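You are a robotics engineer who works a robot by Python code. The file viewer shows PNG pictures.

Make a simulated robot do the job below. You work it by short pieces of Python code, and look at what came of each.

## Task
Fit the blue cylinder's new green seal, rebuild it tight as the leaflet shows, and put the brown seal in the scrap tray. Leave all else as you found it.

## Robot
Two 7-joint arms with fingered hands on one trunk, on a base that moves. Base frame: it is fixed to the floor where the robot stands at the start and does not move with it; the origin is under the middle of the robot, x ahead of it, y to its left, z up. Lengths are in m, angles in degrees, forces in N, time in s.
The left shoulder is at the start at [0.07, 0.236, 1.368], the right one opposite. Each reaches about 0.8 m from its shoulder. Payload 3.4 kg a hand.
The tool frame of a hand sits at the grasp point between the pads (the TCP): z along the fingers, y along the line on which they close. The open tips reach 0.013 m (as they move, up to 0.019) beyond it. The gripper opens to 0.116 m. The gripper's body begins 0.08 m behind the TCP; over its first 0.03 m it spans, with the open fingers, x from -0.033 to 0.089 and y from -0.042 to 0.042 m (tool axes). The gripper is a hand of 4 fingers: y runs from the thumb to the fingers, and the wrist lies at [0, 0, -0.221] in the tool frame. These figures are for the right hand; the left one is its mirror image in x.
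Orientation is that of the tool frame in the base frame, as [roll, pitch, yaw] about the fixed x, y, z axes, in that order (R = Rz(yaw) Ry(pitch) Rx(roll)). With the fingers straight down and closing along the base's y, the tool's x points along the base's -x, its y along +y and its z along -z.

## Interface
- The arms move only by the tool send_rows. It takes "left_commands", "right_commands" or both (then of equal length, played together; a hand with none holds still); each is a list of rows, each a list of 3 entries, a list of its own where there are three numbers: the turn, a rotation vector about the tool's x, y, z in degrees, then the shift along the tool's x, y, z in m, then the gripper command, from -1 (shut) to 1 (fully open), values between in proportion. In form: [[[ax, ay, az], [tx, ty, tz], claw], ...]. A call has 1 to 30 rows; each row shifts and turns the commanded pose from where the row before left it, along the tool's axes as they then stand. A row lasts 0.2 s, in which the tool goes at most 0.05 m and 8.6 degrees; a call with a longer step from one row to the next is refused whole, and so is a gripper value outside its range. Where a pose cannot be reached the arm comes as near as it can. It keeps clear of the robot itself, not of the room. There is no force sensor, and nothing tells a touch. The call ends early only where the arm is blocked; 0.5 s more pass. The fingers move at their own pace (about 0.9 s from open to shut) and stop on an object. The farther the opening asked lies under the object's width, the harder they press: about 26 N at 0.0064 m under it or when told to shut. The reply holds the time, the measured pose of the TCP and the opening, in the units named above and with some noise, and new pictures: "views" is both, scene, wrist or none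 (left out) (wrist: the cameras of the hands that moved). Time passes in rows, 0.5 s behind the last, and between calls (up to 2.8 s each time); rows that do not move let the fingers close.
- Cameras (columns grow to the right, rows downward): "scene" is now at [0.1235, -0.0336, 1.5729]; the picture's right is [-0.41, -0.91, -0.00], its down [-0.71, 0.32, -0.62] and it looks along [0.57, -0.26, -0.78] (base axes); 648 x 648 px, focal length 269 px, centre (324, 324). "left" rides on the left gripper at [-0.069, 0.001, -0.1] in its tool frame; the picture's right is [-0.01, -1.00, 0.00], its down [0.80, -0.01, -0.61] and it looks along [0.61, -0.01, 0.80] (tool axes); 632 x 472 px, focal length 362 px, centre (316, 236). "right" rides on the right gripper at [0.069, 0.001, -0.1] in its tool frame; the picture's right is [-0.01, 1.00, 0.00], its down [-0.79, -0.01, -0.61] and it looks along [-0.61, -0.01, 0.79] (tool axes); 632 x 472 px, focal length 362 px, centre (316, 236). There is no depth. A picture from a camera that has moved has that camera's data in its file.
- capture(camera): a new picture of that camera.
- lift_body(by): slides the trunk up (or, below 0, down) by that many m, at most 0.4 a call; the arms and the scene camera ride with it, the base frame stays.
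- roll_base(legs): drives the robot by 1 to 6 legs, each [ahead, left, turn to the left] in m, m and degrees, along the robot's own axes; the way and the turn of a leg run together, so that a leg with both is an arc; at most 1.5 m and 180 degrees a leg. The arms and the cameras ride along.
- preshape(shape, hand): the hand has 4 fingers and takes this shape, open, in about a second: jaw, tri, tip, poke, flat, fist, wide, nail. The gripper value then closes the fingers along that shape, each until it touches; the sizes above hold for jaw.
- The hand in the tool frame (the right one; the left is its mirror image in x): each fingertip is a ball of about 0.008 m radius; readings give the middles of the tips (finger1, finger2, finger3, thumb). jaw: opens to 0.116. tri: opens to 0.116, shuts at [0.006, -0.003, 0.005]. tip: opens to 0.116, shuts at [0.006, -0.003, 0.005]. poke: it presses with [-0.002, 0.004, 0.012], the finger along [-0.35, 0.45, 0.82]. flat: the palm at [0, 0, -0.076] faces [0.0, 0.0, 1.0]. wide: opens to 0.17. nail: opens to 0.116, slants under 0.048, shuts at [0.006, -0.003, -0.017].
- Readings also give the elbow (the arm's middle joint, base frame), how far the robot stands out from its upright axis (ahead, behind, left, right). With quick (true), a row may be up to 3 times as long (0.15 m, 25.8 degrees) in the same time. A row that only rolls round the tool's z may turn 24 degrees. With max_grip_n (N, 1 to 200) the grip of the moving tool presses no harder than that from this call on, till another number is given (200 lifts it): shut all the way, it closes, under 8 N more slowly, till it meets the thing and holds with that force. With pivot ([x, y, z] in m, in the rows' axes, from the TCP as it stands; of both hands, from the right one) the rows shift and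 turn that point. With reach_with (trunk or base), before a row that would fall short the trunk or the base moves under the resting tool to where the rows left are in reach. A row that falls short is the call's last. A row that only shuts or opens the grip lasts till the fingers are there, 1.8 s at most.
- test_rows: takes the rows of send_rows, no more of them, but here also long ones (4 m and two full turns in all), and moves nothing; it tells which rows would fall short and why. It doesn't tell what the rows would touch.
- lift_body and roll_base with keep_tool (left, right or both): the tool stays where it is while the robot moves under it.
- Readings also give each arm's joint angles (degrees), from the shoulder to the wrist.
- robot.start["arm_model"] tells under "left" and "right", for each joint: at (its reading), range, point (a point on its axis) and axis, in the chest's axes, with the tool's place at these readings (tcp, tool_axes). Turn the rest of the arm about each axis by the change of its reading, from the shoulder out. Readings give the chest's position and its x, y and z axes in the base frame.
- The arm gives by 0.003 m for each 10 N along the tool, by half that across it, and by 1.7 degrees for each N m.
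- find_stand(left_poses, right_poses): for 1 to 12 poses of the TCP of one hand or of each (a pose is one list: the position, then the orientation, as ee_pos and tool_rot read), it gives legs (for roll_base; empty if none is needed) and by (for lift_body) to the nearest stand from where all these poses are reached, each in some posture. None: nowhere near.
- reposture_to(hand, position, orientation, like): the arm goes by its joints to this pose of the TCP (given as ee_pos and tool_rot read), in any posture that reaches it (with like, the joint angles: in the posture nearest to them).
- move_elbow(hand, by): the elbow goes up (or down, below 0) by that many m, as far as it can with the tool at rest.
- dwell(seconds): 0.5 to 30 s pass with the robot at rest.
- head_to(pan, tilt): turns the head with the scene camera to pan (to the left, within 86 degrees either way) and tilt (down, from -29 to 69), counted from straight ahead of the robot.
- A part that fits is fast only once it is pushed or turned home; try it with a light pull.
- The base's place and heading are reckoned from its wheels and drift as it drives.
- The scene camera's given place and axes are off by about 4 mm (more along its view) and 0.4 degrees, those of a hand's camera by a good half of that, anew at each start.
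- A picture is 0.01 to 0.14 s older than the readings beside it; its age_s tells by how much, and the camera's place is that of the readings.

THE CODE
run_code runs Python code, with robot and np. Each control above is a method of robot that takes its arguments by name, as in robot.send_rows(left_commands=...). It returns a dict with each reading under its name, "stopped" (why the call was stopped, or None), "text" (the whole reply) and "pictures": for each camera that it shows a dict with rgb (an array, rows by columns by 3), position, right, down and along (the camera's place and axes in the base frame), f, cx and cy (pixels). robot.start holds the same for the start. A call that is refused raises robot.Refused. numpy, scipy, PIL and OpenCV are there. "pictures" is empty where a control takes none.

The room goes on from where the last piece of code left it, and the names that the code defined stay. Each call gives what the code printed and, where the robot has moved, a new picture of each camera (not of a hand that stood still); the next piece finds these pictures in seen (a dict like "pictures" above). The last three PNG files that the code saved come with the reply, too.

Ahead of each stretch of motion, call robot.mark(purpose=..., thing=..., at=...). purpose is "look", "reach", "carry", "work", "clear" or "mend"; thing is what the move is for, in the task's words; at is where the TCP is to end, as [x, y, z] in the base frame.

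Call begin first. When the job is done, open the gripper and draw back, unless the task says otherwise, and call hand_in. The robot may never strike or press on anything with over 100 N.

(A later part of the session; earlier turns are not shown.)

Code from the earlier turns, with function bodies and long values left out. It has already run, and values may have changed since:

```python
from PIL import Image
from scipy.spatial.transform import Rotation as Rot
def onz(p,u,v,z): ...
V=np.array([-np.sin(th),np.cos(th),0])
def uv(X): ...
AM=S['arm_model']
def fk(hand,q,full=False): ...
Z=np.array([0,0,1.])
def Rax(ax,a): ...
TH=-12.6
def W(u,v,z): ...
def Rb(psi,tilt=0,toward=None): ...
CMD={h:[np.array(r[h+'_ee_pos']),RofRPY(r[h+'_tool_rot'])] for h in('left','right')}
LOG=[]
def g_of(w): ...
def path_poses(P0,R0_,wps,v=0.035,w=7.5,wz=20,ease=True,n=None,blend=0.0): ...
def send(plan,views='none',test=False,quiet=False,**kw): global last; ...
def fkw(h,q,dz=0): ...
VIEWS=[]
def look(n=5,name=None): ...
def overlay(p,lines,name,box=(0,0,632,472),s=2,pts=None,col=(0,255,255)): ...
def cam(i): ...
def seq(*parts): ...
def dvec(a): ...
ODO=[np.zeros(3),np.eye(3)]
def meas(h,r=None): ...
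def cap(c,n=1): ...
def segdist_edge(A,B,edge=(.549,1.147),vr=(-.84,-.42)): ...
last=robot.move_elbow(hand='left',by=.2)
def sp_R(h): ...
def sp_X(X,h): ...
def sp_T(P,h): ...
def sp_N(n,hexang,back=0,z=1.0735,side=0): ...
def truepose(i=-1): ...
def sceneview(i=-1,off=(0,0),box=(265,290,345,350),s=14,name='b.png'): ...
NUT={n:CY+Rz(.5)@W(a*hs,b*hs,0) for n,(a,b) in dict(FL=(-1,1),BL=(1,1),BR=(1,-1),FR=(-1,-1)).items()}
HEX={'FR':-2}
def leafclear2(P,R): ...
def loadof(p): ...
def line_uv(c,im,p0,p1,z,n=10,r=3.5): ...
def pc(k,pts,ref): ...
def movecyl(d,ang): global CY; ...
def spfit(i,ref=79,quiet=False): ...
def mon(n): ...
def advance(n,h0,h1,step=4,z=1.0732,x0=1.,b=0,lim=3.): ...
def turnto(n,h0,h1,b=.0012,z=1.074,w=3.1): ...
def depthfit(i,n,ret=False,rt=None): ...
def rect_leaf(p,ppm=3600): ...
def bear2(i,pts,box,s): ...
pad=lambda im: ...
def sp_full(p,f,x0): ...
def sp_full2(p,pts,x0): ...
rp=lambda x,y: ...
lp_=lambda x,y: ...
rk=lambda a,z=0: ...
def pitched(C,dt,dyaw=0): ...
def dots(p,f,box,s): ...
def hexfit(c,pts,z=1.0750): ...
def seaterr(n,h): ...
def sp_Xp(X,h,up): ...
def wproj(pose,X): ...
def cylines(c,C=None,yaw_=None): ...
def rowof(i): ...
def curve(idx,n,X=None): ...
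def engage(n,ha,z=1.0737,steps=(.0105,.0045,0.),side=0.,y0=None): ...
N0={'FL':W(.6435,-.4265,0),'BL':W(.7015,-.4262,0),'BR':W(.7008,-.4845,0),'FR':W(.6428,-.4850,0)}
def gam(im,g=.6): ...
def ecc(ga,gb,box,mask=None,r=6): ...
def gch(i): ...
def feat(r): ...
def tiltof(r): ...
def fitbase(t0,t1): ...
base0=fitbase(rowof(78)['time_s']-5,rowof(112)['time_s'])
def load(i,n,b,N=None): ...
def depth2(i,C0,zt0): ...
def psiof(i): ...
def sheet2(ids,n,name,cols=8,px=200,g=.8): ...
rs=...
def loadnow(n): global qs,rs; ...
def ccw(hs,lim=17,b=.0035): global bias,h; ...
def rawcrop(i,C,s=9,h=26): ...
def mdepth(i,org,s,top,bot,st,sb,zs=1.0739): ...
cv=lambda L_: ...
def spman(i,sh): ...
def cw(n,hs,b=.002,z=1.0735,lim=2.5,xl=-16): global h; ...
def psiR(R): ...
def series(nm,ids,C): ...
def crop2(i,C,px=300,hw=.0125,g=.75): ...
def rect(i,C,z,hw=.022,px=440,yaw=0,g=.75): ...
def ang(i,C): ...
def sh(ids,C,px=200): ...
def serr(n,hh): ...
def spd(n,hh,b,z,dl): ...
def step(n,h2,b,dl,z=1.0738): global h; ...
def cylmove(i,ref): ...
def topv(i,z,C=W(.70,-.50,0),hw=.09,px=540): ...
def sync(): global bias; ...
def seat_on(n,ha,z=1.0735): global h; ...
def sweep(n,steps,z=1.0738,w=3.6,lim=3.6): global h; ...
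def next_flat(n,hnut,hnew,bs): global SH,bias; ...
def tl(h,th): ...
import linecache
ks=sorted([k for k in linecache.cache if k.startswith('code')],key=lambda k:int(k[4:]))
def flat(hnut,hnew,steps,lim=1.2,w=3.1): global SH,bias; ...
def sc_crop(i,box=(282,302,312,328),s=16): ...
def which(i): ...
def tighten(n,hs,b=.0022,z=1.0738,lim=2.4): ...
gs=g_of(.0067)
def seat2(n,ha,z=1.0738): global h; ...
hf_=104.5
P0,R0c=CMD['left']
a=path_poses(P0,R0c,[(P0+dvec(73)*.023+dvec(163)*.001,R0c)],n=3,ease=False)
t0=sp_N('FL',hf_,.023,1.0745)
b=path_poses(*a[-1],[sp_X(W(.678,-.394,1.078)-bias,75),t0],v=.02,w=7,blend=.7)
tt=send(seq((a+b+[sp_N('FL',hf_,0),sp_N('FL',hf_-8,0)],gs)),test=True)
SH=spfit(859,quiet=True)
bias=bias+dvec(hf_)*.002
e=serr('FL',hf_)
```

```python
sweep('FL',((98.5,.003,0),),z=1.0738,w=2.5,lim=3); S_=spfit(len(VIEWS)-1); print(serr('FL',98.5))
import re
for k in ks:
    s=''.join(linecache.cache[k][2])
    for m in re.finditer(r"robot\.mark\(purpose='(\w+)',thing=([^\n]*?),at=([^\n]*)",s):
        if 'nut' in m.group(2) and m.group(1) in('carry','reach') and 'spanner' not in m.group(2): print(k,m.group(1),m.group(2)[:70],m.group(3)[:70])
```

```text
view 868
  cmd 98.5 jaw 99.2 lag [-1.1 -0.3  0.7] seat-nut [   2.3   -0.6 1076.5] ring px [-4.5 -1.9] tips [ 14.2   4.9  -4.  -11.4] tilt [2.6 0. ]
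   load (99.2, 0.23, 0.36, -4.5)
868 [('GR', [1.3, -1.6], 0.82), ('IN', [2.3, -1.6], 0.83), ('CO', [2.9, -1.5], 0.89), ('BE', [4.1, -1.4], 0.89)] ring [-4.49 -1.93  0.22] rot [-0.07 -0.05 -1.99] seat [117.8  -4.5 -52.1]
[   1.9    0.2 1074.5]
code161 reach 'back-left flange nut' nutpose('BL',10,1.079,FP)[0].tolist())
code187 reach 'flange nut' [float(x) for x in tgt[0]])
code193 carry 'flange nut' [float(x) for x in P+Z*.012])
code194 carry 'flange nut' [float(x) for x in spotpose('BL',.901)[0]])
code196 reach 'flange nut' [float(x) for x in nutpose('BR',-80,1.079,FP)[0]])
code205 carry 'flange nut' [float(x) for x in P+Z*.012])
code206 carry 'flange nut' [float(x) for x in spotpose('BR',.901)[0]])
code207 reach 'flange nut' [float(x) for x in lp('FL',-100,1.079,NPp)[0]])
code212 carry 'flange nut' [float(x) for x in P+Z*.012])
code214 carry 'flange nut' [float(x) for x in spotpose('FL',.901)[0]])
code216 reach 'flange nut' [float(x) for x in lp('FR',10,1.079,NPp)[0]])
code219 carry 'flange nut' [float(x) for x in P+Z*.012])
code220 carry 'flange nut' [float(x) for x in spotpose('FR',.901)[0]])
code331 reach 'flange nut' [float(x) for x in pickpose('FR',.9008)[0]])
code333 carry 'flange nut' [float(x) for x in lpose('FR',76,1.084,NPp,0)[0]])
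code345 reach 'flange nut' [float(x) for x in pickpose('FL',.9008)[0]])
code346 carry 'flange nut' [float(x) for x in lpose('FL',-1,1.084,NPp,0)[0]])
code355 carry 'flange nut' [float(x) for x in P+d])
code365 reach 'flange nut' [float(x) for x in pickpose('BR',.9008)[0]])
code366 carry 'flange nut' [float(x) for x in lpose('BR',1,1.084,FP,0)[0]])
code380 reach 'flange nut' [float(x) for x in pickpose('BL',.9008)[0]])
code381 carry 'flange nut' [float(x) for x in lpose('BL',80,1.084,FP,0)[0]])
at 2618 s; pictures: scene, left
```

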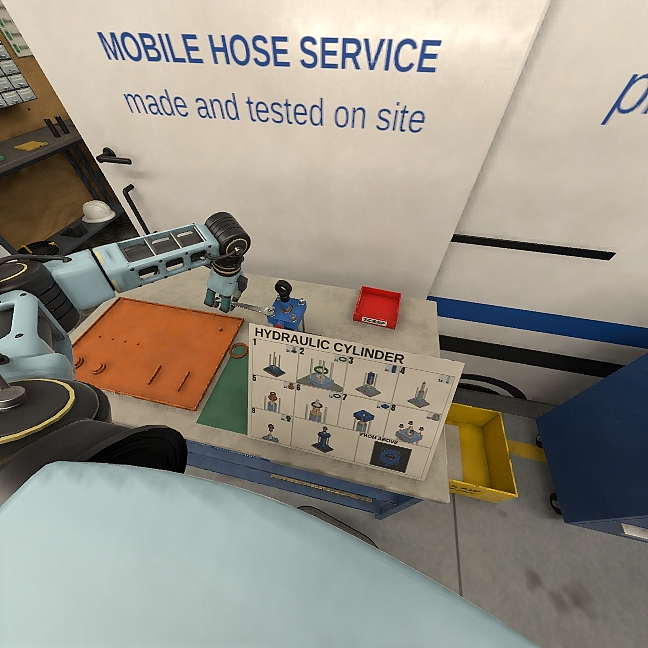

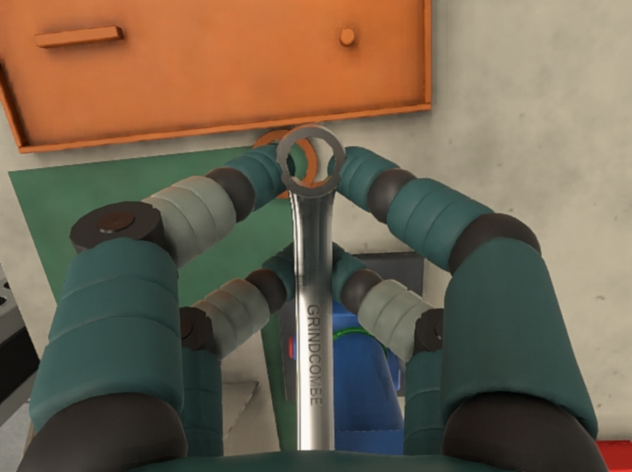

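```python
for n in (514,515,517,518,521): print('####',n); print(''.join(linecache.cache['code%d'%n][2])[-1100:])
def which0(i):
    P,R=truepose(i); S_=spfit(i,quiet=True); s=P+R@S_['nut']; d={n:np.linalg.norm((s-N0[n])[:2]) for n in N0}; n=min(d,key=d.get); return n,d[n]
for i in range(78,100):
    try:
        n,d=which0(i); print(i,n,round(d*1000,1),load(i,n,base0,N0[n]),rowof(i)['time_s'])
    except Exception as e: print(i,'x',e)
```

```text
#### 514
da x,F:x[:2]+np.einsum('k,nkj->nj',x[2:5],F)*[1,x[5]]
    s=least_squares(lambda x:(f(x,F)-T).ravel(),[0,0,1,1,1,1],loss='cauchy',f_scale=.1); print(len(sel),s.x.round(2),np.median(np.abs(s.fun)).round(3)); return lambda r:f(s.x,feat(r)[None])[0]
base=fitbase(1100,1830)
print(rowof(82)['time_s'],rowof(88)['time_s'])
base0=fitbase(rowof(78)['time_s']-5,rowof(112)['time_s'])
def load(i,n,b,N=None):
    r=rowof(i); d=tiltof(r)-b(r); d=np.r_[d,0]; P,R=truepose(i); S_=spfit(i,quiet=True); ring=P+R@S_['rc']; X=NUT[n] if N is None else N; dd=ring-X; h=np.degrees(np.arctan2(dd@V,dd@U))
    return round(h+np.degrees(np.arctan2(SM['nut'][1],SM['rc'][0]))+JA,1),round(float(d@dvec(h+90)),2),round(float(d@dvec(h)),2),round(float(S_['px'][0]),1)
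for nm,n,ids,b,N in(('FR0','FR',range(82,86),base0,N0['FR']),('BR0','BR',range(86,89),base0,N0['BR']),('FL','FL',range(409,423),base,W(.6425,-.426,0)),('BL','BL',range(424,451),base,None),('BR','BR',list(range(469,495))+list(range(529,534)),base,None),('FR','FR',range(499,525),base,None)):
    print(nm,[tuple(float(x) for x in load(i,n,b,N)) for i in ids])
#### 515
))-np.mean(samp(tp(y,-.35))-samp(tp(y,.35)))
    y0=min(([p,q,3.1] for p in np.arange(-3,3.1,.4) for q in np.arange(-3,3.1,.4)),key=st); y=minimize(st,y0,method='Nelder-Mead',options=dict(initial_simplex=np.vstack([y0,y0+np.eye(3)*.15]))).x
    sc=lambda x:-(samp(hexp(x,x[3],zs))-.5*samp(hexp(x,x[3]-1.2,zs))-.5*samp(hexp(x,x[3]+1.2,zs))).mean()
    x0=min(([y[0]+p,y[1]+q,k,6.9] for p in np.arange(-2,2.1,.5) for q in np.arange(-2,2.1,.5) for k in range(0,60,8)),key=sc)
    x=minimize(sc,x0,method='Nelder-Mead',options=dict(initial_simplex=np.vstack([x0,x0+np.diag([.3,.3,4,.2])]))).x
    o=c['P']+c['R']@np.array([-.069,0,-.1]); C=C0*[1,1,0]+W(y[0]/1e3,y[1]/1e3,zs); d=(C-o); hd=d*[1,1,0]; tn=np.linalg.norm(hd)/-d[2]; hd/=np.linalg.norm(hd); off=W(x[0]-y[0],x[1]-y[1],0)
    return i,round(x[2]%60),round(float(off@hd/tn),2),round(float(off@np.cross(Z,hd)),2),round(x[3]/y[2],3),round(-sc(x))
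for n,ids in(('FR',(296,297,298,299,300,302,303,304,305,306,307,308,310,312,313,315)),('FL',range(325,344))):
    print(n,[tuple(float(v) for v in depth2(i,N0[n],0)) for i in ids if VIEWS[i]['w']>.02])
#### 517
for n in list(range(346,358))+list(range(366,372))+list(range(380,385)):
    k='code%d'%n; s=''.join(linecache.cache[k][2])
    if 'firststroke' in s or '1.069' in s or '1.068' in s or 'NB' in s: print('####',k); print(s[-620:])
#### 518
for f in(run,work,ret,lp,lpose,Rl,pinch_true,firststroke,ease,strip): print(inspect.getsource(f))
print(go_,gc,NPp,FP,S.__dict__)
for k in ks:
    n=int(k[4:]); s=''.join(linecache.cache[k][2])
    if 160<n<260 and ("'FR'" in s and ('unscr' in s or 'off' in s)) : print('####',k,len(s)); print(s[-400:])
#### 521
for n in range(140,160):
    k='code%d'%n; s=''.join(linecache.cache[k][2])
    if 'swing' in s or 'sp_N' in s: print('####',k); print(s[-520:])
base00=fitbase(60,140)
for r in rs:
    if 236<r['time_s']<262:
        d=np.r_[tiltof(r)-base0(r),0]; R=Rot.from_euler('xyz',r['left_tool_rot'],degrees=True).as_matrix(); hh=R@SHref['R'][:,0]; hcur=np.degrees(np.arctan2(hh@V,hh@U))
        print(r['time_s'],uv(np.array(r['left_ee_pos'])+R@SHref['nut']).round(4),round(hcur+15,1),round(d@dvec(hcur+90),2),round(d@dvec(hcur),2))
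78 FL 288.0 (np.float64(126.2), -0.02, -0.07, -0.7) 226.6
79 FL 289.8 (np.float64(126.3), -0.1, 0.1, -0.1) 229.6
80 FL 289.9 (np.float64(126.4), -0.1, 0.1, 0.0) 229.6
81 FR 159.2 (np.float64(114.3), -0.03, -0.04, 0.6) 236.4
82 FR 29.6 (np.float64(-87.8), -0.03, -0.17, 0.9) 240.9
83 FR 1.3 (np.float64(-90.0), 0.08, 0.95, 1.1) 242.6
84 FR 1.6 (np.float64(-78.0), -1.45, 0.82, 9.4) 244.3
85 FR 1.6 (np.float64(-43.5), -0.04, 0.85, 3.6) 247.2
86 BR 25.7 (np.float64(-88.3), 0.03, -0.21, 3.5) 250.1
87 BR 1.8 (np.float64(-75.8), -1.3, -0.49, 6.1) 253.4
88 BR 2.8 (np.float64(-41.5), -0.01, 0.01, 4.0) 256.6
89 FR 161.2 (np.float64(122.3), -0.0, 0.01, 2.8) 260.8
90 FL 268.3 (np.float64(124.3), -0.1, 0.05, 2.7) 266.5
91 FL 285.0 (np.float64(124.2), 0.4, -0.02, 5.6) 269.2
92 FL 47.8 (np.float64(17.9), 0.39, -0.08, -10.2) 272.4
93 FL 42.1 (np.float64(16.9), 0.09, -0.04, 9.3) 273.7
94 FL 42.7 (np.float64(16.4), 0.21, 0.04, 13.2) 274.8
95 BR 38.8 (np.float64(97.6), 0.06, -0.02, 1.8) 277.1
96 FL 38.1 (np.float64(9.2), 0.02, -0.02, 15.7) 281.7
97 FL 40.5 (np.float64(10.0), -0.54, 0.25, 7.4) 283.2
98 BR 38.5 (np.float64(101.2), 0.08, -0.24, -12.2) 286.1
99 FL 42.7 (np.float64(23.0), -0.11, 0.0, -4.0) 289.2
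at 2618 s; pictures: none, as the robot has not moved
```

```python
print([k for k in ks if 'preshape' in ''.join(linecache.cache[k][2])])
sc=cap('scene',8)
a=overlay(sc,[],None,(345,278,410,338),12)
b=overlay(VIEWS[848],[],None,(100,0,340,120),4); c_=overlay(VIEWS[818],[],None,(0,0,120,220),3)
im=np.zeros((1200,1400,3),np.uint8); im[:720,:780]=a; im[720:,:960]=b; im[:660,800:1160]=c_; Image.fromarray(im).save('af1.png')
red=lambda r:((r[...,0]>1.9*r[...,1])&(r[...,0]>1.9*r[...,2])&(r[...,0]>90)&(np.abs(r[...,1]-r[...,2])<18)).sum()
rr=sorted([(int(red(np.asarray(v['rgb'],float))),i) for i,v in enumerate(VIEWS)])[::-1][:8]; print(rr)
Image.fromarray(np.vstack([np.hstack([np.clip(VIEWS[i]['rgb'],0,255).astype(np.uint8) for _,i in rr[k:k+2]]) for k in(0,4)])).save('af2.png')
```

```text
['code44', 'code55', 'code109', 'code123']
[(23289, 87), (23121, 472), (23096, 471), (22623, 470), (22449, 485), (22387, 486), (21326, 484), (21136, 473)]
at 2618 s; pictures: af1.png, af2.png
```

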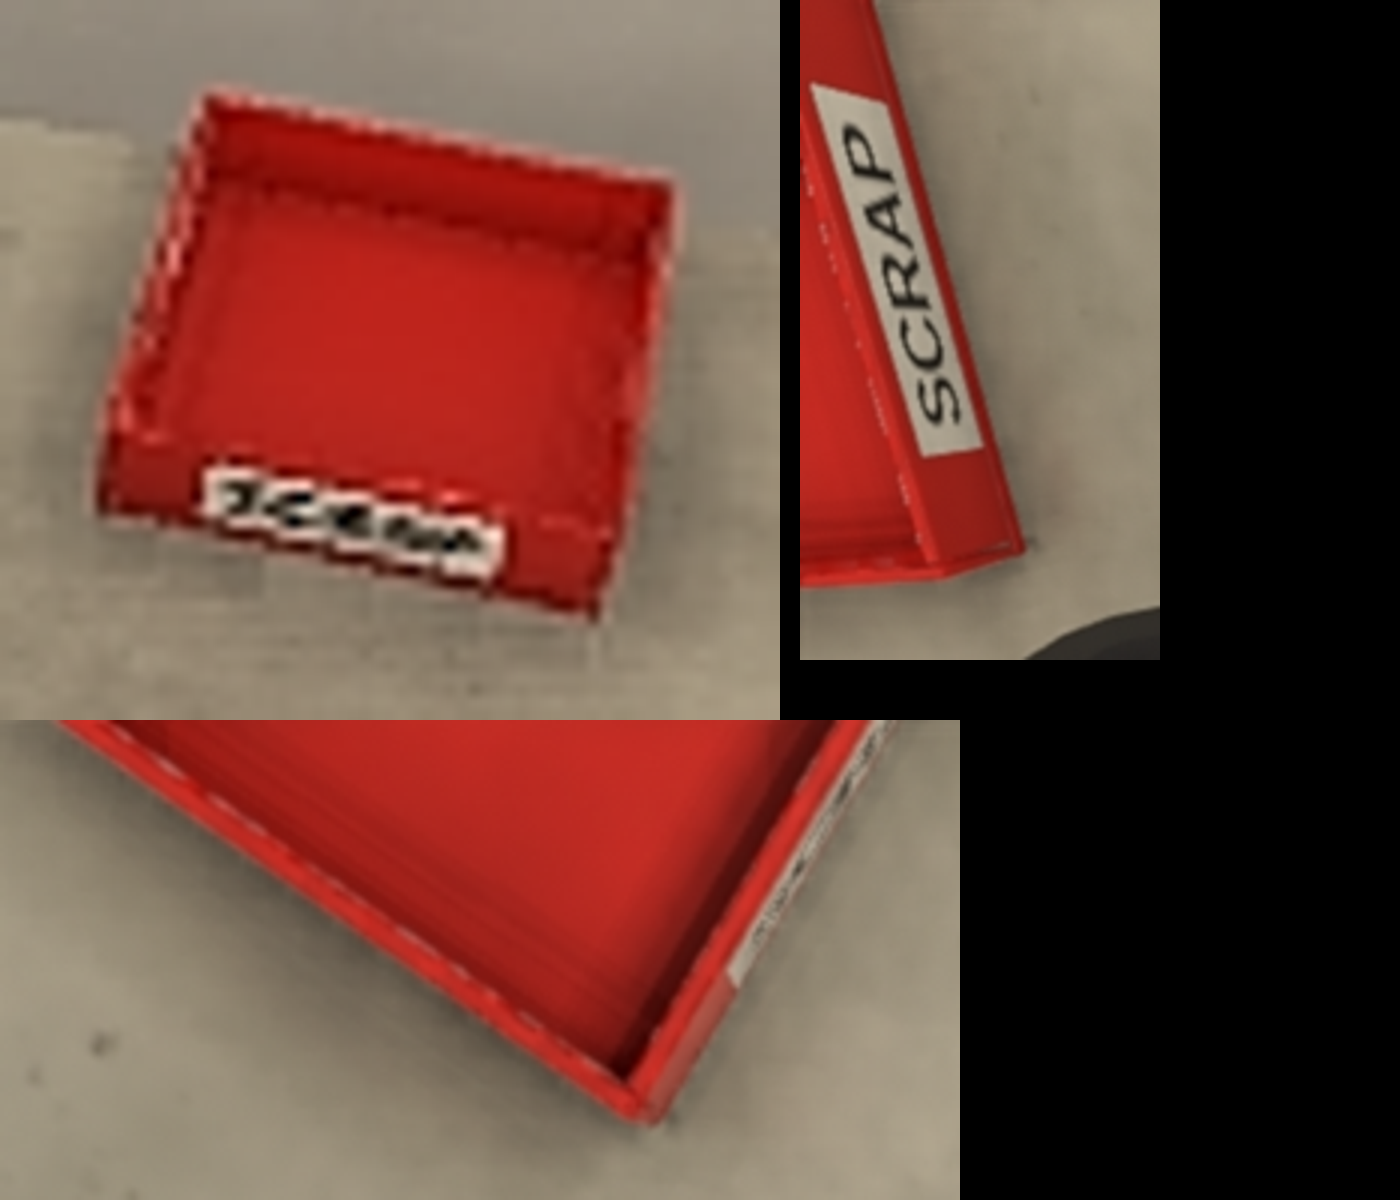

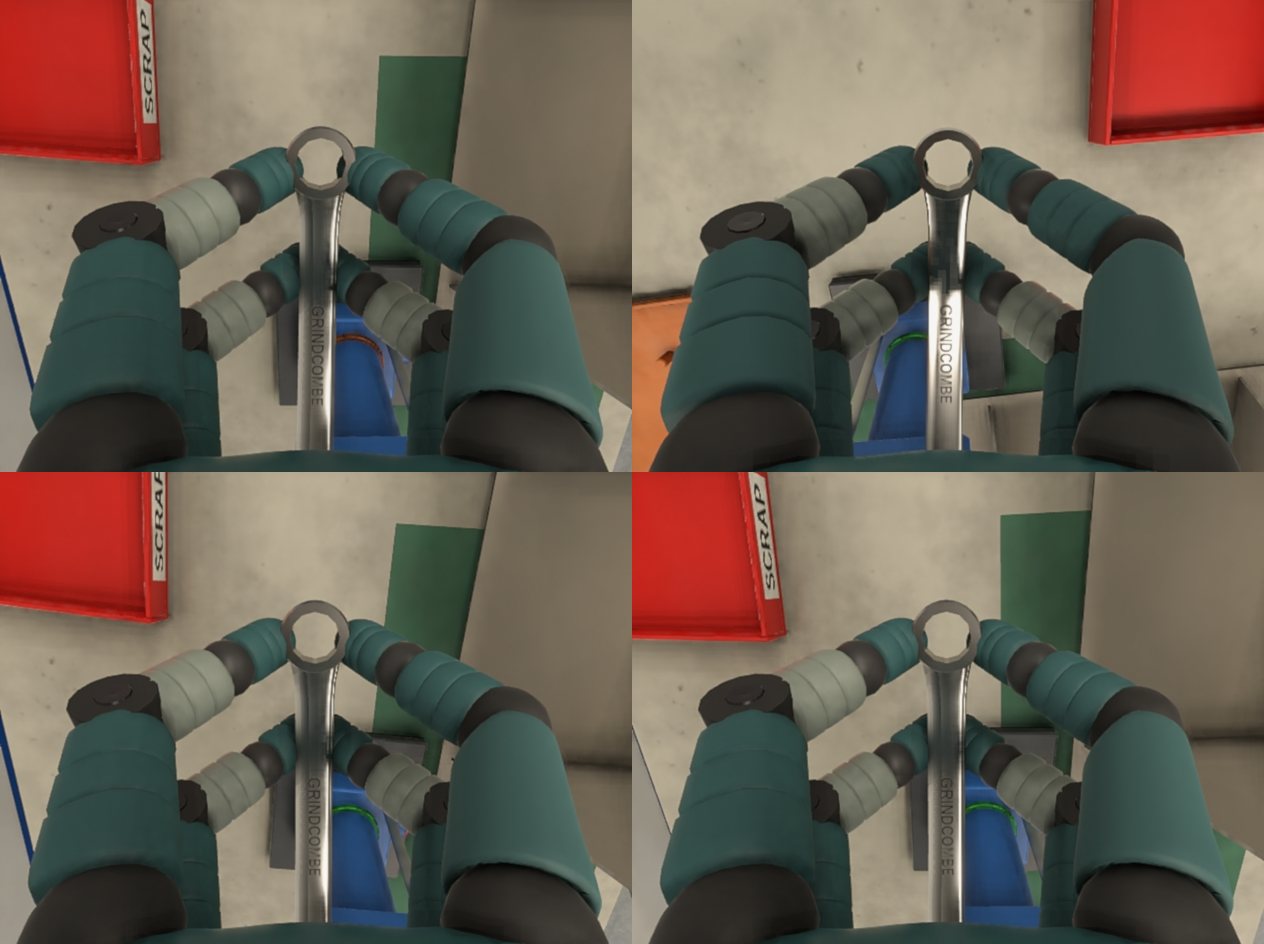

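```python
for i in (818,848): VIEWS[i].setdefault('load',20)
c=cam(818); B=onz(c,75,182.7,.881); print('near-left foot',uv(B)); 
for z in(.91,.915,.92,.925): print(z,uv(onz(c,48.3,192,z)))
print(uv(onz(cam(848),264.2,100.5,.881)))
s2=dict(sc); s2['cx']+=-.9; s2['cy']+=-3.55
for nm,(a,b),z in(('NL foot',(97,512),.881),('NR foot',(600,622),.881),('NL top',(103,428),.918),('NR top',(622,535),.918),('FL top',(205,88),.918),('FR top',(682,175),.918)): print(nm,uv(onz(s2,345+a/12,278+b/12,z)))
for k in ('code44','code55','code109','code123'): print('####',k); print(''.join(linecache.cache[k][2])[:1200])
# leaflet clearances met before
ds=[]
for r in rs:
    if r['time_s']>1100:
        e=ODO[1]@np.array(r['left_elbow'])+ODO[0]; P,R=meas('left',r); ds.append((round(segdist_edge(e,P-R[:,2]*.221),3),r['time_s']))
print(sorted(ds)[:3]); print(AM['left']['range'], uv(fkw('left',np.array(last['left_joint angles']))[2][1]))
```

```text
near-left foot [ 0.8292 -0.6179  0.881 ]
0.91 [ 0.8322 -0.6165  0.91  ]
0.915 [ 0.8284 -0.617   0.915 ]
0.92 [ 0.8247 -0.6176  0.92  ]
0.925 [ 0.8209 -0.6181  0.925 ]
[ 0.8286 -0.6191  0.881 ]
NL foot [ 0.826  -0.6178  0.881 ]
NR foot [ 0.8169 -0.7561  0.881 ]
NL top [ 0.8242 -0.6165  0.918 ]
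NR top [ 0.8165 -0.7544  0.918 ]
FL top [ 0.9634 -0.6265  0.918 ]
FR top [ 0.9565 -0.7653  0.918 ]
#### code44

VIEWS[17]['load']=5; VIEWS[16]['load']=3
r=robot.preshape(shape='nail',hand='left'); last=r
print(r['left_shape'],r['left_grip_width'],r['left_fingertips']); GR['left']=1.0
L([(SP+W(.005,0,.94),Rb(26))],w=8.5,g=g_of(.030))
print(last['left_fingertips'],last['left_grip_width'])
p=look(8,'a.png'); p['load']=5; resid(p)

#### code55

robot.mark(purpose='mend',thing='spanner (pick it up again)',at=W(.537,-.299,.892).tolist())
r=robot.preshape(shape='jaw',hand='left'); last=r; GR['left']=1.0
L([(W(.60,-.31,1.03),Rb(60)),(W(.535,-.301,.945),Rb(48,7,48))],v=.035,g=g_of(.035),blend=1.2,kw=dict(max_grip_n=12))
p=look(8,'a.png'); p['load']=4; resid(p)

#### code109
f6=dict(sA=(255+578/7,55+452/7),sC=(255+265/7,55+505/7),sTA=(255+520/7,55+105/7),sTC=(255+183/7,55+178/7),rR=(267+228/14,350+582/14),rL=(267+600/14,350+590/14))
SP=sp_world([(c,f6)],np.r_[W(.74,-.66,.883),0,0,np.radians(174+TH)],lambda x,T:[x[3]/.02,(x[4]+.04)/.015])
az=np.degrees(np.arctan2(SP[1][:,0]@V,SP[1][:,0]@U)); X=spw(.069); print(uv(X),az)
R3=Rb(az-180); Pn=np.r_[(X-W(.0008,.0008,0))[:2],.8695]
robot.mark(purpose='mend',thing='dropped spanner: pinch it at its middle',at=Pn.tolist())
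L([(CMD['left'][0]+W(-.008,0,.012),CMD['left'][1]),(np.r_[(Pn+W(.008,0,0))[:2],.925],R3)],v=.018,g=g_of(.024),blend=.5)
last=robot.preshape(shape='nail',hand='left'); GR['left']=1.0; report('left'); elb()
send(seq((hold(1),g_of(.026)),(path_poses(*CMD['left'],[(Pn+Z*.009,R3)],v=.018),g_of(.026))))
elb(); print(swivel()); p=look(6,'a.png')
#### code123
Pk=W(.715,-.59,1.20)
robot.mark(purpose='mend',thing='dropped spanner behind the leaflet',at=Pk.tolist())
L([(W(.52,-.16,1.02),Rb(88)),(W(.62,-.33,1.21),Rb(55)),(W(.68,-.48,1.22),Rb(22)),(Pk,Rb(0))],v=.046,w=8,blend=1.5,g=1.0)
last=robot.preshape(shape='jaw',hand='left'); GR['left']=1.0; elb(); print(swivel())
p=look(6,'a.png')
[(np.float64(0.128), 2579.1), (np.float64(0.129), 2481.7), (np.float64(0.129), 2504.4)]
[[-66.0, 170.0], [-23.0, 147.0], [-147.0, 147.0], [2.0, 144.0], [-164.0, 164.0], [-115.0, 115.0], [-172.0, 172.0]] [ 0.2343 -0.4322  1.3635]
at 2618 s; pictures: none, as the robot has not moved
```

```python
q_now=np.array(last['left_joint angles']); p_,R_,pts=fkw('left',q_now); print(uv(pts).round(3) if pts.ndim==1 else [uv(x).round(3).tolist() for x in pts])
SHL=pts[1]; LU=np.linalg.norm(pts[3]-pts[1]); LF=np.linalg.norm(pts[5]-pts[3]); print(LU,LF)
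for r in [r for _,r in LOG if r.get('left_shape')=='nail'][::3][:24]: print(r['time_s'],r['left_grip_width'],(np.array(r['left_fingertips'])*1000).round(0).tolist(),round(r['left_ee_pos'][2],4))
ds=[]
for r in rs:
    if 280<r['time_s']<400:
        e=np.array(r['left_elbow']); R=Rot.from_euler('xyz',r['left_tool_rot'],degrees=True).as_matrix(); P=np.array(r['left_ee_pos']); ds.append((round(float(segdist_edge(e,P-R[:,2]*.221)),3),r['time_s'],uv(e).round(2).tolist(),uv(P-R[:,2]*.221).round(2).tolist()))
print(sorted(ds)[:3])
print(max((np.linalg.norm(fk('left',np.array(r['left_joint angles']),True)[2][5]-fk('left',np.array(r['left_joint angles']),True)[2][1]),r['left_joint angles'][3]) for r in rs[::5]))
```

```text
[[0.22, -0.497, 1.364], [0.234, -0.432, 1.363], [0.273, -0.361, 1.35], [0.387, -0.209, 1.315], [0.481, -0.242, 1.299], [0.647, -0.363, 1.275], [0.65, -0.345, 1.223]]
0.27504890006027793 0.3048896491192933
66.3 0.0294 [[-19.0, 23.0, -17.0], [18.0, 23.0, -17.0], [19.0, -23.0, -17.0], [-19.0, -23.0, -18.0]] 0.9427
69.7 0.0064 [[-19.0, 13.0, -17.0], [18.0, 14.0, -17.0], [19.0, -11.0, -17.0], [-19.0, -11.0, -16.0]] 0.8778
74.9 0.0044 [[-19.0, 10.0, -18.0], [18.0, 10.0, -18.0], [19.0, -10.0, -19.0], [-18.0, -9.0, -17.0]] 1.0649
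160.5 0.0254 [[-18.0, 20.0, -16.0], [19.0, 21.0, -17.0], [19.0, -20.0, -17.0], [-19.0, -21.0, -17.0]] 0.8813
163.3 0.0 [[-20.0, 7.0, -17.0], [20.0, 7.0, -18.0], [19.0, -7.0, -16.0], [-19.0, -7.0, -16.0]] 0.8973
167.3 0.003 [[-19.0, 10.0, -17.0], [19.0, 11.0, -17.0], [20.0, -10.0, -18.0], [-19.0, -8.0, -17.0]] 0.878
179.2 0.1156 [[-19.0, 66.0, 5.0], [18.0, 66.0, 5.0], [19.0, -66.0, 5.0], [-19.0, -66.0, 6.0]] 1.2028
[(0.185, 289.2, [0.45, -0.27, 1.33], [0.72, -0.42, 1.3]), (0.185, 290.7, [0.45, -0.27, 1.33], [0.72, -0.42, 1.3]), (0.186, 297.1, [0.45, -0.28, 1.33], [0.72, -0.43, 1.3])]
(np.float64(0.5758165702289233), 25.1)
at 2618 s; pictures: none, as the robot has not moved
```

```python
ids=[i for i,v in enumerate(VIEWS[:140]) if 'tips' in v and np.array(v['tips'])[:,2].mean()<-.01]; print(ids)
Image.fromarray(np.vstack([np.hstack([np.clip(VIEWS[i]['rgb'],0,255).astype(np.uint8) for i in r_]) for r_ in ((ids[0],ids[1]),(ids[2],ids[-1]))])).save('af3.png')
def elbows(S,Wr):
    d=Wr-S; D=np.linalg.norm(d)
    if D>.574: return None
    a=(LU**2-LF**2+D**2)/(2*D); hgt=np.sqrt(LU**2-a*a); e1=d/D; up=Z-e1*(Z@e1); up/=np.linalg.norm(up); sd=np.cross(up,e1)
    return lambda ang:S+e1*a+hgt*(up*np.cos(np.radians(ang))+sd*np.sin(np.radians(ang)))
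for dv in (0,-.08,-.16,-.24):
  for dz in (0,.06):
    S_=SHL+V*dv+Z*dz; best=[]
    for tl_ in range(30,80,5):
        for az in range(-40,21,10):
            R=Rb(0,tl_,az); X=W(.868,-.665,.93); P=X+R[:,2]*.012; Wr=P-R[:,2]*.221; f=elbows(S_,Wr)
            if f is None: continue
            cl=[round(float(segdist_edge(f(a),Wr)),3) for a in(0,30,60)]; best.append((cl[1],cl,tl_,az,round(float(np.linalg.norm(Wr-S_)),3)))
    print(dv,dz,sorted(best)[::-1][:3])
```

```text
[18, 19, 20, 21, 22, 23, 24, 25, 57, 58, 59, 60, 61, 62]
0 0 []
0 0.06 []
-0.08 0 []
-0.08 0.06 []
-0.16 0 [(0.064, [0.067, 0.064, 0.055], 40, -10, 0.573), (0.062, [0.065, 0.062, 0.054], 40, 0, 0.574), (0.06, [0.064, 0.06, 0.048], 45, -10, 0.568)]
-0.16 0.06 []
-0.24 0 [(0.068, [0.072, 0.068, 0.056], 40, 0, 0.569), (0.067, [0.07, 0.067, 0.056], 40, 10, 0.571), (0.065, [0.069, 0.065, 0.054], 40, -10, 0.572)]
-0.24 0.06 []
at 2618 s; pictures: af3.png
```

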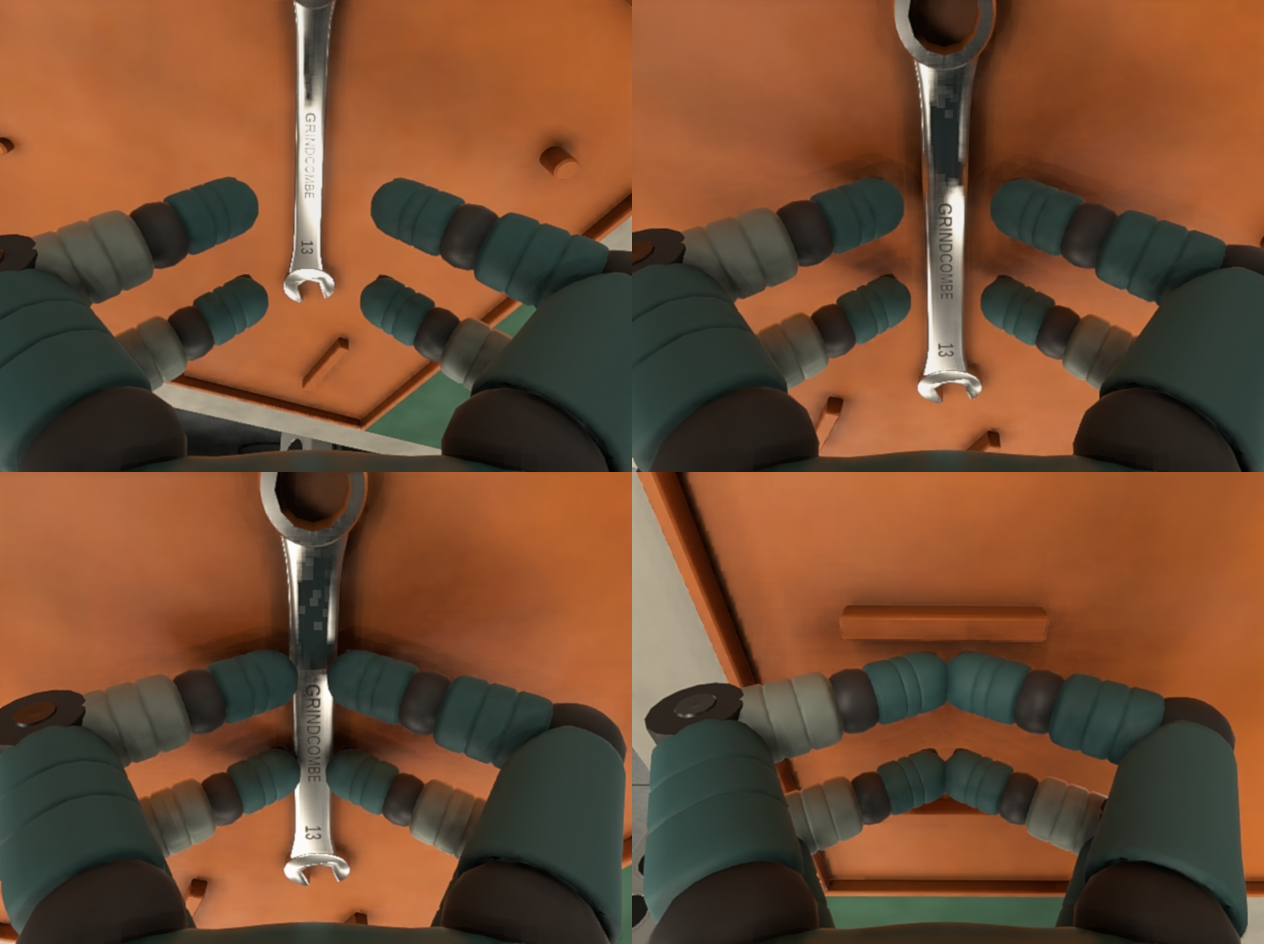

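```python
print(robot.start['stands out'], robot.start['text'][:900] if 'text' in robot.start else '')
im=gam(overlay(sc,[],None,(170,420,470,580),5),.55); Image.fromarray(im).save('af4.png')
print('axis',uv(ODO[1]@np.r_[last['robot x, y, heading'][:2],0]+ODO[0]), TH)
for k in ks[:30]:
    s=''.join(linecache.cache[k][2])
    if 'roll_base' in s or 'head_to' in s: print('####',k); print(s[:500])
```

```text
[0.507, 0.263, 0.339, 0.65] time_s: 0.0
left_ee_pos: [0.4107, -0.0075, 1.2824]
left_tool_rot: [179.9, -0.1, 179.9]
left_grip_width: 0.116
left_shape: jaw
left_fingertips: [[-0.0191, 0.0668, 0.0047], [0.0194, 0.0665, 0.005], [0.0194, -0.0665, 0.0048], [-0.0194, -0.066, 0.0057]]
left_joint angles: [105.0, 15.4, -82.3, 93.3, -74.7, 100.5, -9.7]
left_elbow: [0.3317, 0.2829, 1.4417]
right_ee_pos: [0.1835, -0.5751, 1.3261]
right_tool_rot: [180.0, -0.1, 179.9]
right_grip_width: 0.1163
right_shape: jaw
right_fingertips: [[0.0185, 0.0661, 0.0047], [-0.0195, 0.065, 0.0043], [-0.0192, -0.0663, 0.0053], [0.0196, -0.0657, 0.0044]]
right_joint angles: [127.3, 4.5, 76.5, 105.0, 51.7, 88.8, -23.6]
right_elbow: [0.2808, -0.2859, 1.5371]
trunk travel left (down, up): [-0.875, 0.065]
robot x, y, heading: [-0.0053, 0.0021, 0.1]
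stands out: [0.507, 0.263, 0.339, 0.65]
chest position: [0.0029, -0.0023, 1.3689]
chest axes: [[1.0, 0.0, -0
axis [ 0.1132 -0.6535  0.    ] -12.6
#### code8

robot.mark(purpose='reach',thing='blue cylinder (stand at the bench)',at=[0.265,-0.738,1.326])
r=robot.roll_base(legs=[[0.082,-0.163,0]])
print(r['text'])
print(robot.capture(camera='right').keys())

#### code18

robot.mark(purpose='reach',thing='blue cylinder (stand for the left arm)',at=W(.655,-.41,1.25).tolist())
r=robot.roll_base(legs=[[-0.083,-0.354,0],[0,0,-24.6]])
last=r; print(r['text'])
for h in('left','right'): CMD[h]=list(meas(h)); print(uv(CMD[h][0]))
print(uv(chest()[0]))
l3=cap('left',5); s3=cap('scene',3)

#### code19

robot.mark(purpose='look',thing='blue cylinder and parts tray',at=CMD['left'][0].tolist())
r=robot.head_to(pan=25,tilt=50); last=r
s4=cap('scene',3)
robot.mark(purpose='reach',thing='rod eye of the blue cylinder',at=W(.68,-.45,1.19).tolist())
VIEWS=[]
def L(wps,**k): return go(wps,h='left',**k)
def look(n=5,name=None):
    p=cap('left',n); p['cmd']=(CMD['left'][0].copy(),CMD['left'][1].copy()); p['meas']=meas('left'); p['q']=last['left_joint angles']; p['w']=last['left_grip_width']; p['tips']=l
at 2618 s; pictures: af4.png
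```

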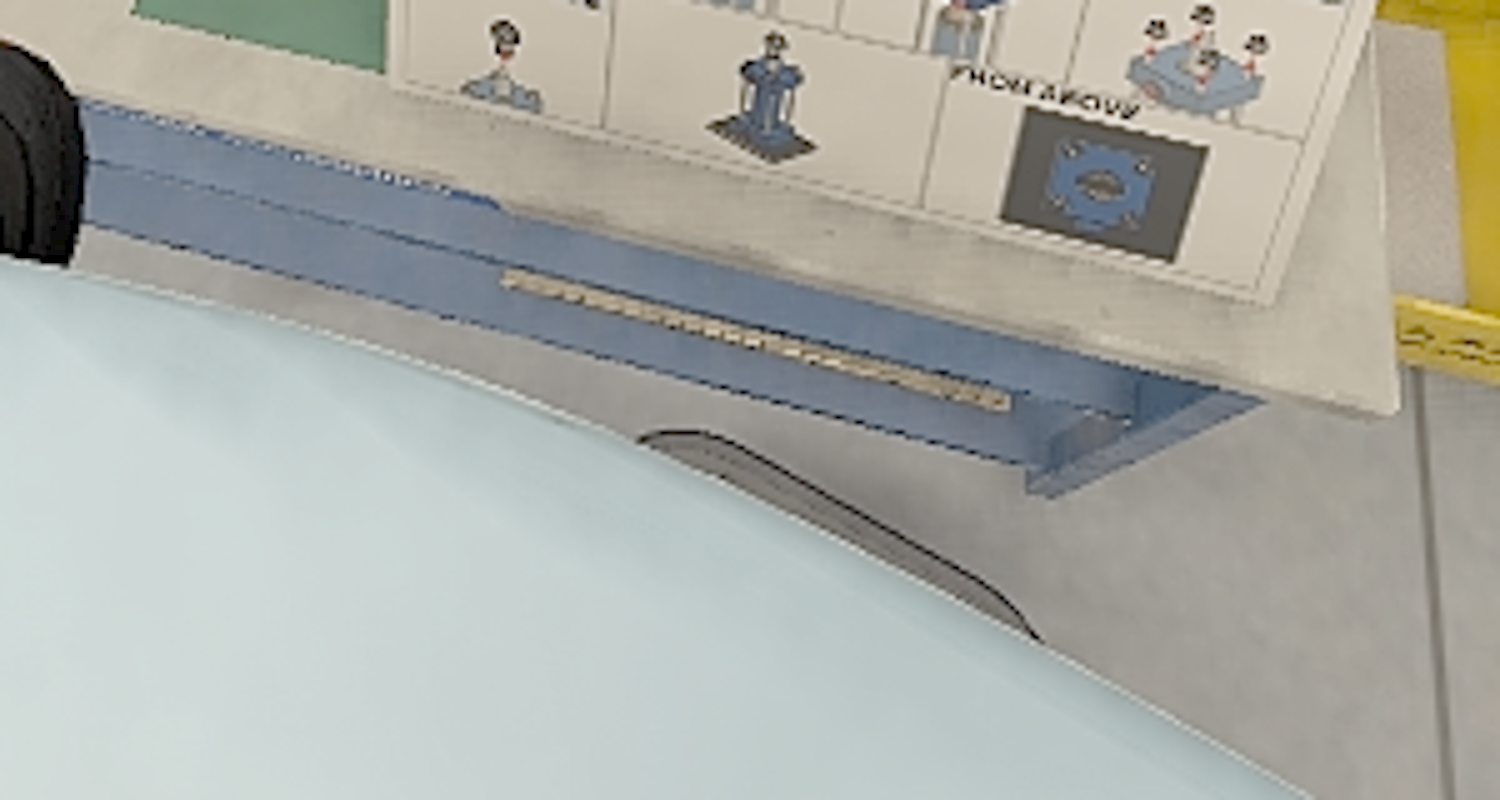

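```python
ax=ODO[1]@np.r_[last['robot x, y, heading'][:2],0]+ODO[0]; hd=last['robot x, y, heading'][2]-TH; f_,l_=dvec(hd),dvec(hd+90)
for z in(.05,.1,.15,.2,.25,.3):
    print(z,[(lambda X:(round((X-ax)@f_,3),round((X-ax)@l_,3),uv(X)[:2].round(3).tolist()))(onz(s2,170+a/5,420+b/5,z)) for a,b in((640,440),(715,433),(985,580),(1040,637))])
print('leg foot',uv(onz(s2,380,519.4,0)),uv(onz(s2,170+1027/5,420+490/5,0)),'bench front',uv(onz(s2,170+1395/5,420+416/5,.881)),uv(onz(s2,170+500/5,420+208/5,.881)))
for z in(.1,.15,.2,.3,.4): print('lower edge',z,uv(onz(s2,170+1025/5,420+467/5,z)).round(3),uv(onz(s2,170+90/5,420+225/5,z)).round(3))
print('leaflet foot',uv(onz(s2,170+1272/5,420+305/5,.881)),uv(onz(s2,170+390/5,420+87/5,.881)))
```

```text
0.05 [(np.float64(0.197), np.float64(0.198), [0.348, -0.501]), (np.float64(0.231), np.float64(0.138), [0.368, -0.568]), (np.float64(0.235), np.float64(-0.126), [0.316, -0.826]), (np.float64(0.218), np.float64(-0.181), [0.288, -0.877])]
0.1 [(np.float64(0.195), np.float64(0.193), [0.345, -0.506]), (np.float64(0.228), np.float64(0.134), [0.364, -0.571]), (np.float64(0.231), np.float64(-0.121), [0.313, -0.82]), (np.float64(0.215), np.float64(-0.174), [0.286, -0.87])]
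0.15 [(np.float64(0.192), np.float64(0.188), [0.341, -0.511]), (np.float64(0.224), np.float64(0.131), [0.36, -0.573]), (np.float64(0.228), np.float64(-0.115), [0.311, -0.815]), (np.float64(0.212), np.float64(-0.167), [0.285, -0.862])]
0.2 [(np.float64(0.19), np.float64(0.183), [0.338, -0.516]), (np.float64(0.221), np.float64(0.128), [0.356, -0.576]), (np.float64(0.224), np.float64(-0.11), [0.309, -0.809]), (np.float64(0.209), np.float64(-0.16), [0.283, -0.854])]
0.25 [(np.float64(0.187), np.float64(0.177), [0.334, -0.52]), (np.float64(0.217), np.float64(0.124), [0.352, -0.578]), (np.float64(0.22), np.float64(-0.105), [0.306, -0.803]), (np.float64(0.206), np.float64(-0.153), [0.282, -0.847])]
0.3 [(np.float64(0.185), np.float64(0.172), [0.331, -0.525]), (np.float64(0.214), np.float64(0.121), [0.348, -0.581]), (np.float64(0.217), np.float64(-0.099), [0.304, -0.797]), (np.float64(0.203), np.float64(-0.146), [0.28, -0.839])]
leg foot [ 0.3922 -0.8852  0.    ] [ 0.3928 -0.8636  0.    ] bench front [ 0.368  -0.8912  0.881 ] [ 0.3619 -0.4918  0.881 ]
lower edge 0.1 [ 0.4   -0.846  0.1  ] [0.395 0.069 0.1  ]
lower edge 0.15 [ 0.394 -0.839  0.15 ] [0.39  0.045 0.15 ]
lower edge 0.2 [ 0.389 -0.833  0.2  ] [0.385 0.021 0.2  ]
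lower edge 0.3 [ 0.378 -0.819  0.3  ] [ 0.375 -0.028  0.3  ]
lower edge 0.4 [ 0.368 -0.805  0.4  ] [ 0.364 -0.076  0.4  ]
leaflet foot [ 0.399  -0.8408  0.881 ] [ 0.4012 -0.421   0.881 ]
at 2618 s; pictures: none, as the robot has not moved
```

```python
SH=spfit(868,quiet=True); bias=W(0,0,0); HEX['FL']=41
FPAIR=np.array([-.0185,0,.004]); RPAIR=np.array([.019,0,.001])
def lay(ring,az,down,clr=.0005):
    R=Rax(np.cross(-dvec(az),Z),-down)@sp_R(az); P=np.array(ring)-R@SH['rc']; P[2]=0
    P[2]=.886+.008+clr-min((R@FPAIR)[2],(R@RPAIR)[2]); return P,R
RING=W(.692,-.093,0)
for dn in (0,5,10,15):
    P,R=lay(RING,24,dn); print(dn,'tilt',round(np.degrees(np.arccos(-R[2,2])),1),'seat',uv(P+R@SH['nut']).round(4),'ring',uv(P+R@SH['rc']).round(4),'front',round((P+R@FPAIR)[2],4),'reach',round(np.linalg.norm(P-R[:,2]*.221-SHL),3))
P0,R0c=CMD['left']
a=path_poses(P0,R0c,[(P0+dvec(100)*.023,R0c)],n=3,ease=False)
t1=lay(RING,24,0,.012)
b=path_poses(*a[-1],[sp_T(W(.655,-.235,1.07),72),sp_T(W(.672,-.135,1.00),40),sp_T(t1[0]+Z*.03,25),t1],v=.036,w=7.5,blend=1.2)
print(len(b),[uv(P+R@SH['nut']).round(3).tolist() for P,R in a+b]); print([leafclear2(*q)[0] for q in b[:8]])
tt=send(seq((a+b+[lay(RING,24,d_) for d_ in(0,5,10,14)],gs)),test=True)
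```

```text
0 tilt 19.8 seat [ 0.5565 -0.1581  0.9109] ring [ 0.692  -0.093   0.9151] front 0.9044 reach 0.539
5 tilt 24.8 seat [ 0.5573 -0.1577  0.9012] ring [ 0.692  -0.093   0.9185] front 0.9075 reach 0.528
10 tilt 29.8 seat [ 0.5592 -0.1569  0.8914] ring [ 0.692  -0.093   0.9216] front 0.9106 reach 0.518
15 tilt 34.8 seat [ 0.5621 -0.1556  0.8816] ring [ 0.692  -0.093   0.9246] front 0.9135 reach 0.511
11 [[0.645, -0.414, 1.072], [0.644, -0.406, 1.072], [0.642, -0.399, 1.072], [0.636, -0.389, 1.074], [0.625, -0.37, 1.074], [0.613, -0.345, 1.068], [0.603, -0.318, 1.056], [0.593, -0.289, 1.042], [0.584, -0.258, 1.026], [0.576, -0.228, 1.009], [0.568, -0.199, 0.987], [0.56, -0.174, 0.961], [0.557, -0.159, 0.937], [0.556, -0.158, 0.922]]
[109, 127, 142, 156, 172, 189, 207, 226]
every row is in reach
left fingertips at the last pose, as now bent (base frame): [[0.653, -0.231, 0.919], [0.622, -0.246, 0.899], [0.623, -0.255, 0.9], [0.657, -0.256, 0.918]]
at 2618 s; pictures: scene
```

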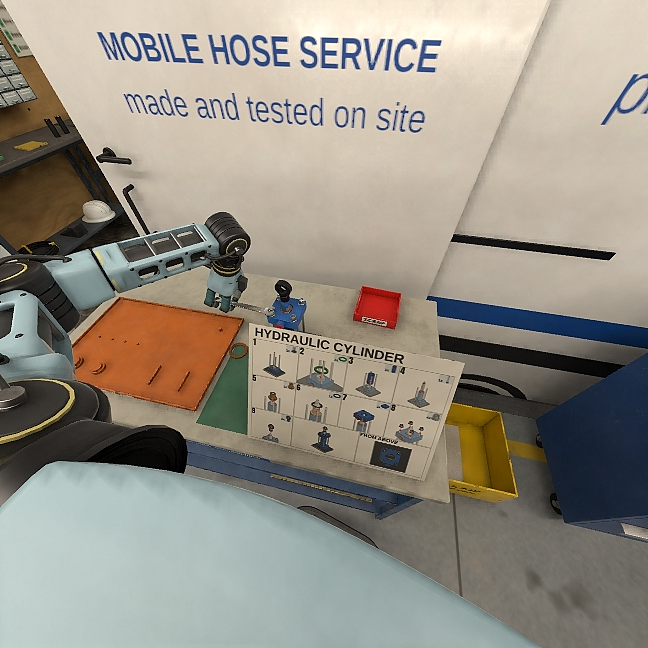

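```python
RING=W(.692,-.095,0); t1=lay(RING,24,8.5,.010); tE=lay(RING,24,8.5,.001)
b=path_poses(*a[-1],[sp_T(W(.655,-.235,1.07),72),sp_T(W(.672,-.135,1.01),40),(t1[0]+Z*.025,lay(RING,25,7)[1]),t1],v=.034,w=7.2,blend=1.2)
print(len(b),[uv(P+R@SH['nut']).round(3).tolist() for P,R in a+b])
dn=[lay(RING,24,d_,.0005) for d_ in(4,-2,-8,-13,-15.5)]
for P,R in [tE]+dn: print('tilt',round(np.degrees(np.arccos(-R[2,2])),1),'front',uv(P+R@FPAIR).round(4),'seat',uv(P+R@SH['nut']).round(4),'reach',round(np.linalg.norm(P-R[:,2]*.221-SHL),3))
tt=send(seq((a+b+[tE]+dn+[(dn[-1][0]+Z*.025,dn[-1][1])],gs)),test=True)
```

```text
11 [[0.645, -0.414, 1.072], [0.644, -0.406, 1.072], [0.642, -0.399, 1.072], [0.636, -0.389, 1.074], [0.625, -0.369, 1.074], [0.613, -0.344, 1.07], [0.602, -0.317, 1.059], [0.593, -0.287, 1.046], [0.584, -0.257, 1.033], [0.576, -0.227, 1.016], [0.569, -0.2, 0.987], [0.562, -0.177, 0.951], [0.559, -0.161, 0.92], [0.559, -0.159, 0.904]]
tilt 28.3 front [ 0.6912 -0.0966  0.9102] seat [ 0.5585 -0.1592  0.8948] reach 0.52
tilt 23.8 front [ 0.6904 -0.0969  0.9069] seat [ 0.5571 -0.1599  0.9032] reach 0.529
tilt 17.8 front [ 0.6894 -0.0974  0.9031] seat [ 0.5564 -0.1602  0.9148] reach 0.543
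tilt 11.8 front [ 0.6884 -0.0978  0.8993] seat [ 0.5573 -0.1598  0.9262] reach 0.559
tilt 6.8 front [ 0.6876 -0.0982  0.896 ] seat [ 0.5591 -0.1589  0.9355] reach 0.575
tilt 4.3 front [ 0.6872 -0.0984  0.8945] seat [ 0.5604 -0.1584  0.9402] reach 0.583
every row is in reach
left fingertips at the last pose, as now bent (base frame): [[0.647, -0.233, 0.925], [0.611, -0.249, 0.924], [0.613, -0.258, 0.925], [0.651, -0.259, 0.925]]
at 2618 s; pictures: scene
```

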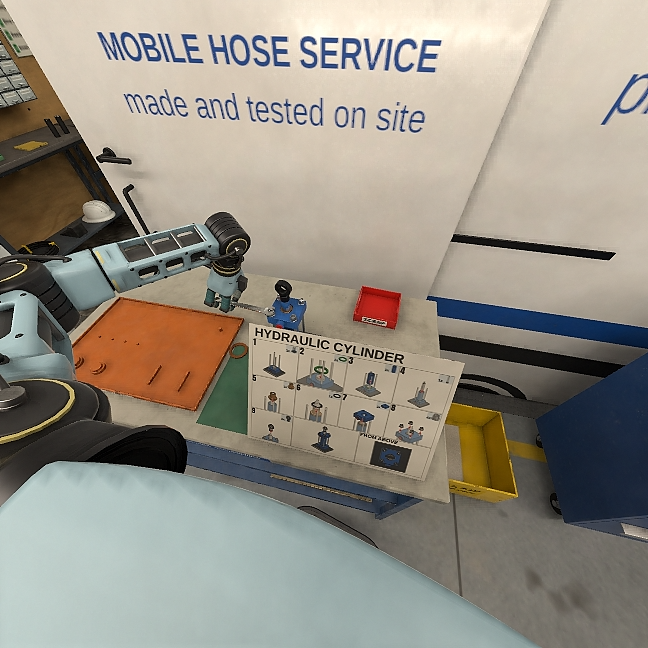

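```python
robot.mark(purpose='carry',thing='spanner, back to its place in the tray',at=[float(x) for x in dn[3][0]])
send(seq((a,gs)),quiet=True); p=look(2); print(serr('FL',100),last['left_fingertips'])
if serr('FL',100)[0]>18:
    send(seq((b,gs))); p=look(6); i=len(VIEWS)-1; p['load']=20; S_=spfit(i); P,R=truepose(); print('seat',uv(P+R@S_['nut']),'ring',uv(P+R@S_['rc']),'tips',[uv(P+R@np.array(x)).round(4) for x in p['tips']],'err',uv(P-CMD['left'][0])*1000)
```

```text
view 869
[  24.9   -0.8 1075.5] [[-0.0183, 0.0142, 0.0039], [0.0187, 0.0056, 0.0011], [0.0195, -0.004, 0.0007], [-0.0176, -0.0114, 0.0041]]
left uvz [ 0.6777 -0.104   0.9177] err mm [ 3.2 -0.1  3.8] rot err [ 0.08 -0.24 -0.01] w 0.0098 q [38.1, 78.6, -77.9, 66.6, -105.3, 25.1, -51.1] chest z 1.3638 
view 870
870 [('IN', [1.5, -1.0], 0.54), ('CO', [1.9, -1.0], 0.7), ('BE', [-5.9, -1.5], 0.66)] ring [-3.09 -1.41  0.72] rot [ 0.17 -0.24 -1.32] seat [118.1  -3.  -52. ]
seat [ 0.5605 -0.1588  0.9067] ring [ 0.6946 -0.0964  0.9344] tips [array([ 0.6879, -0.0846,  0.9231]), array([ 0.6603, -0.1059,  0.9078]), array([ 0.6633, -0.1151,  0.9077]), array([ 0.6991, -0.1083,  0.9232])] err [ 2.6437 -0.9197  3.8165]
at 2622 s; pictures: scene, left
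```

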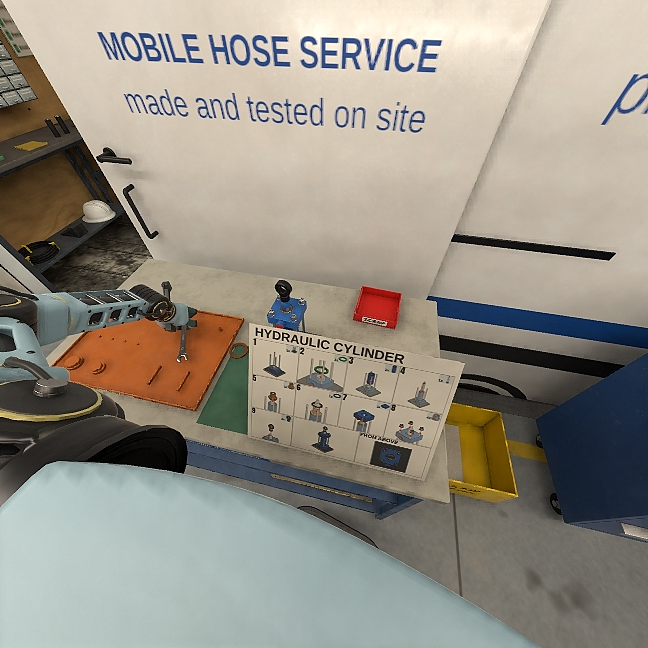

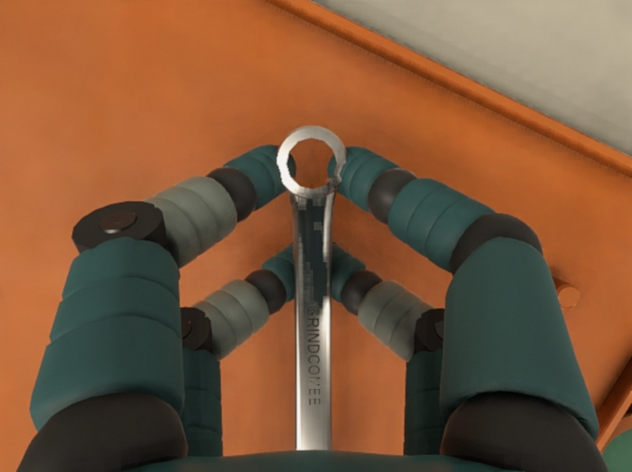

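```python
o_=W(-.002,.0008,-.003); sh=lambda q:(q[0]+o_,q[1])
g1=g_of(.0165); d1=path_poses(*CMD['left'],[sh(tE)],n=2,ease=False); d2=[sh(q) for q in dn[:4]]
send(seq((d1+d1[-1:],gs),(d1[-1:],g1),(d2,g1),(d2[-1:],g_of(.021)),(d2[-1:],g_of(.034))),quiet=True,max_grip_n=20); p=look(3); print(last['stopped'],last['left_fingertips'],uv(truepose()[0]))
```

```text
view 871
None [[-0.0191, 0.0247, 0.0052], [0.0188, 0.0323, 0.005], [0.019, -0.0332, 0.0042], [-0.0187, -0.0244, 0.0047]] [ 0.6706 -0.1064  0.9017]
at 2626 s; pictures: scene, left
```

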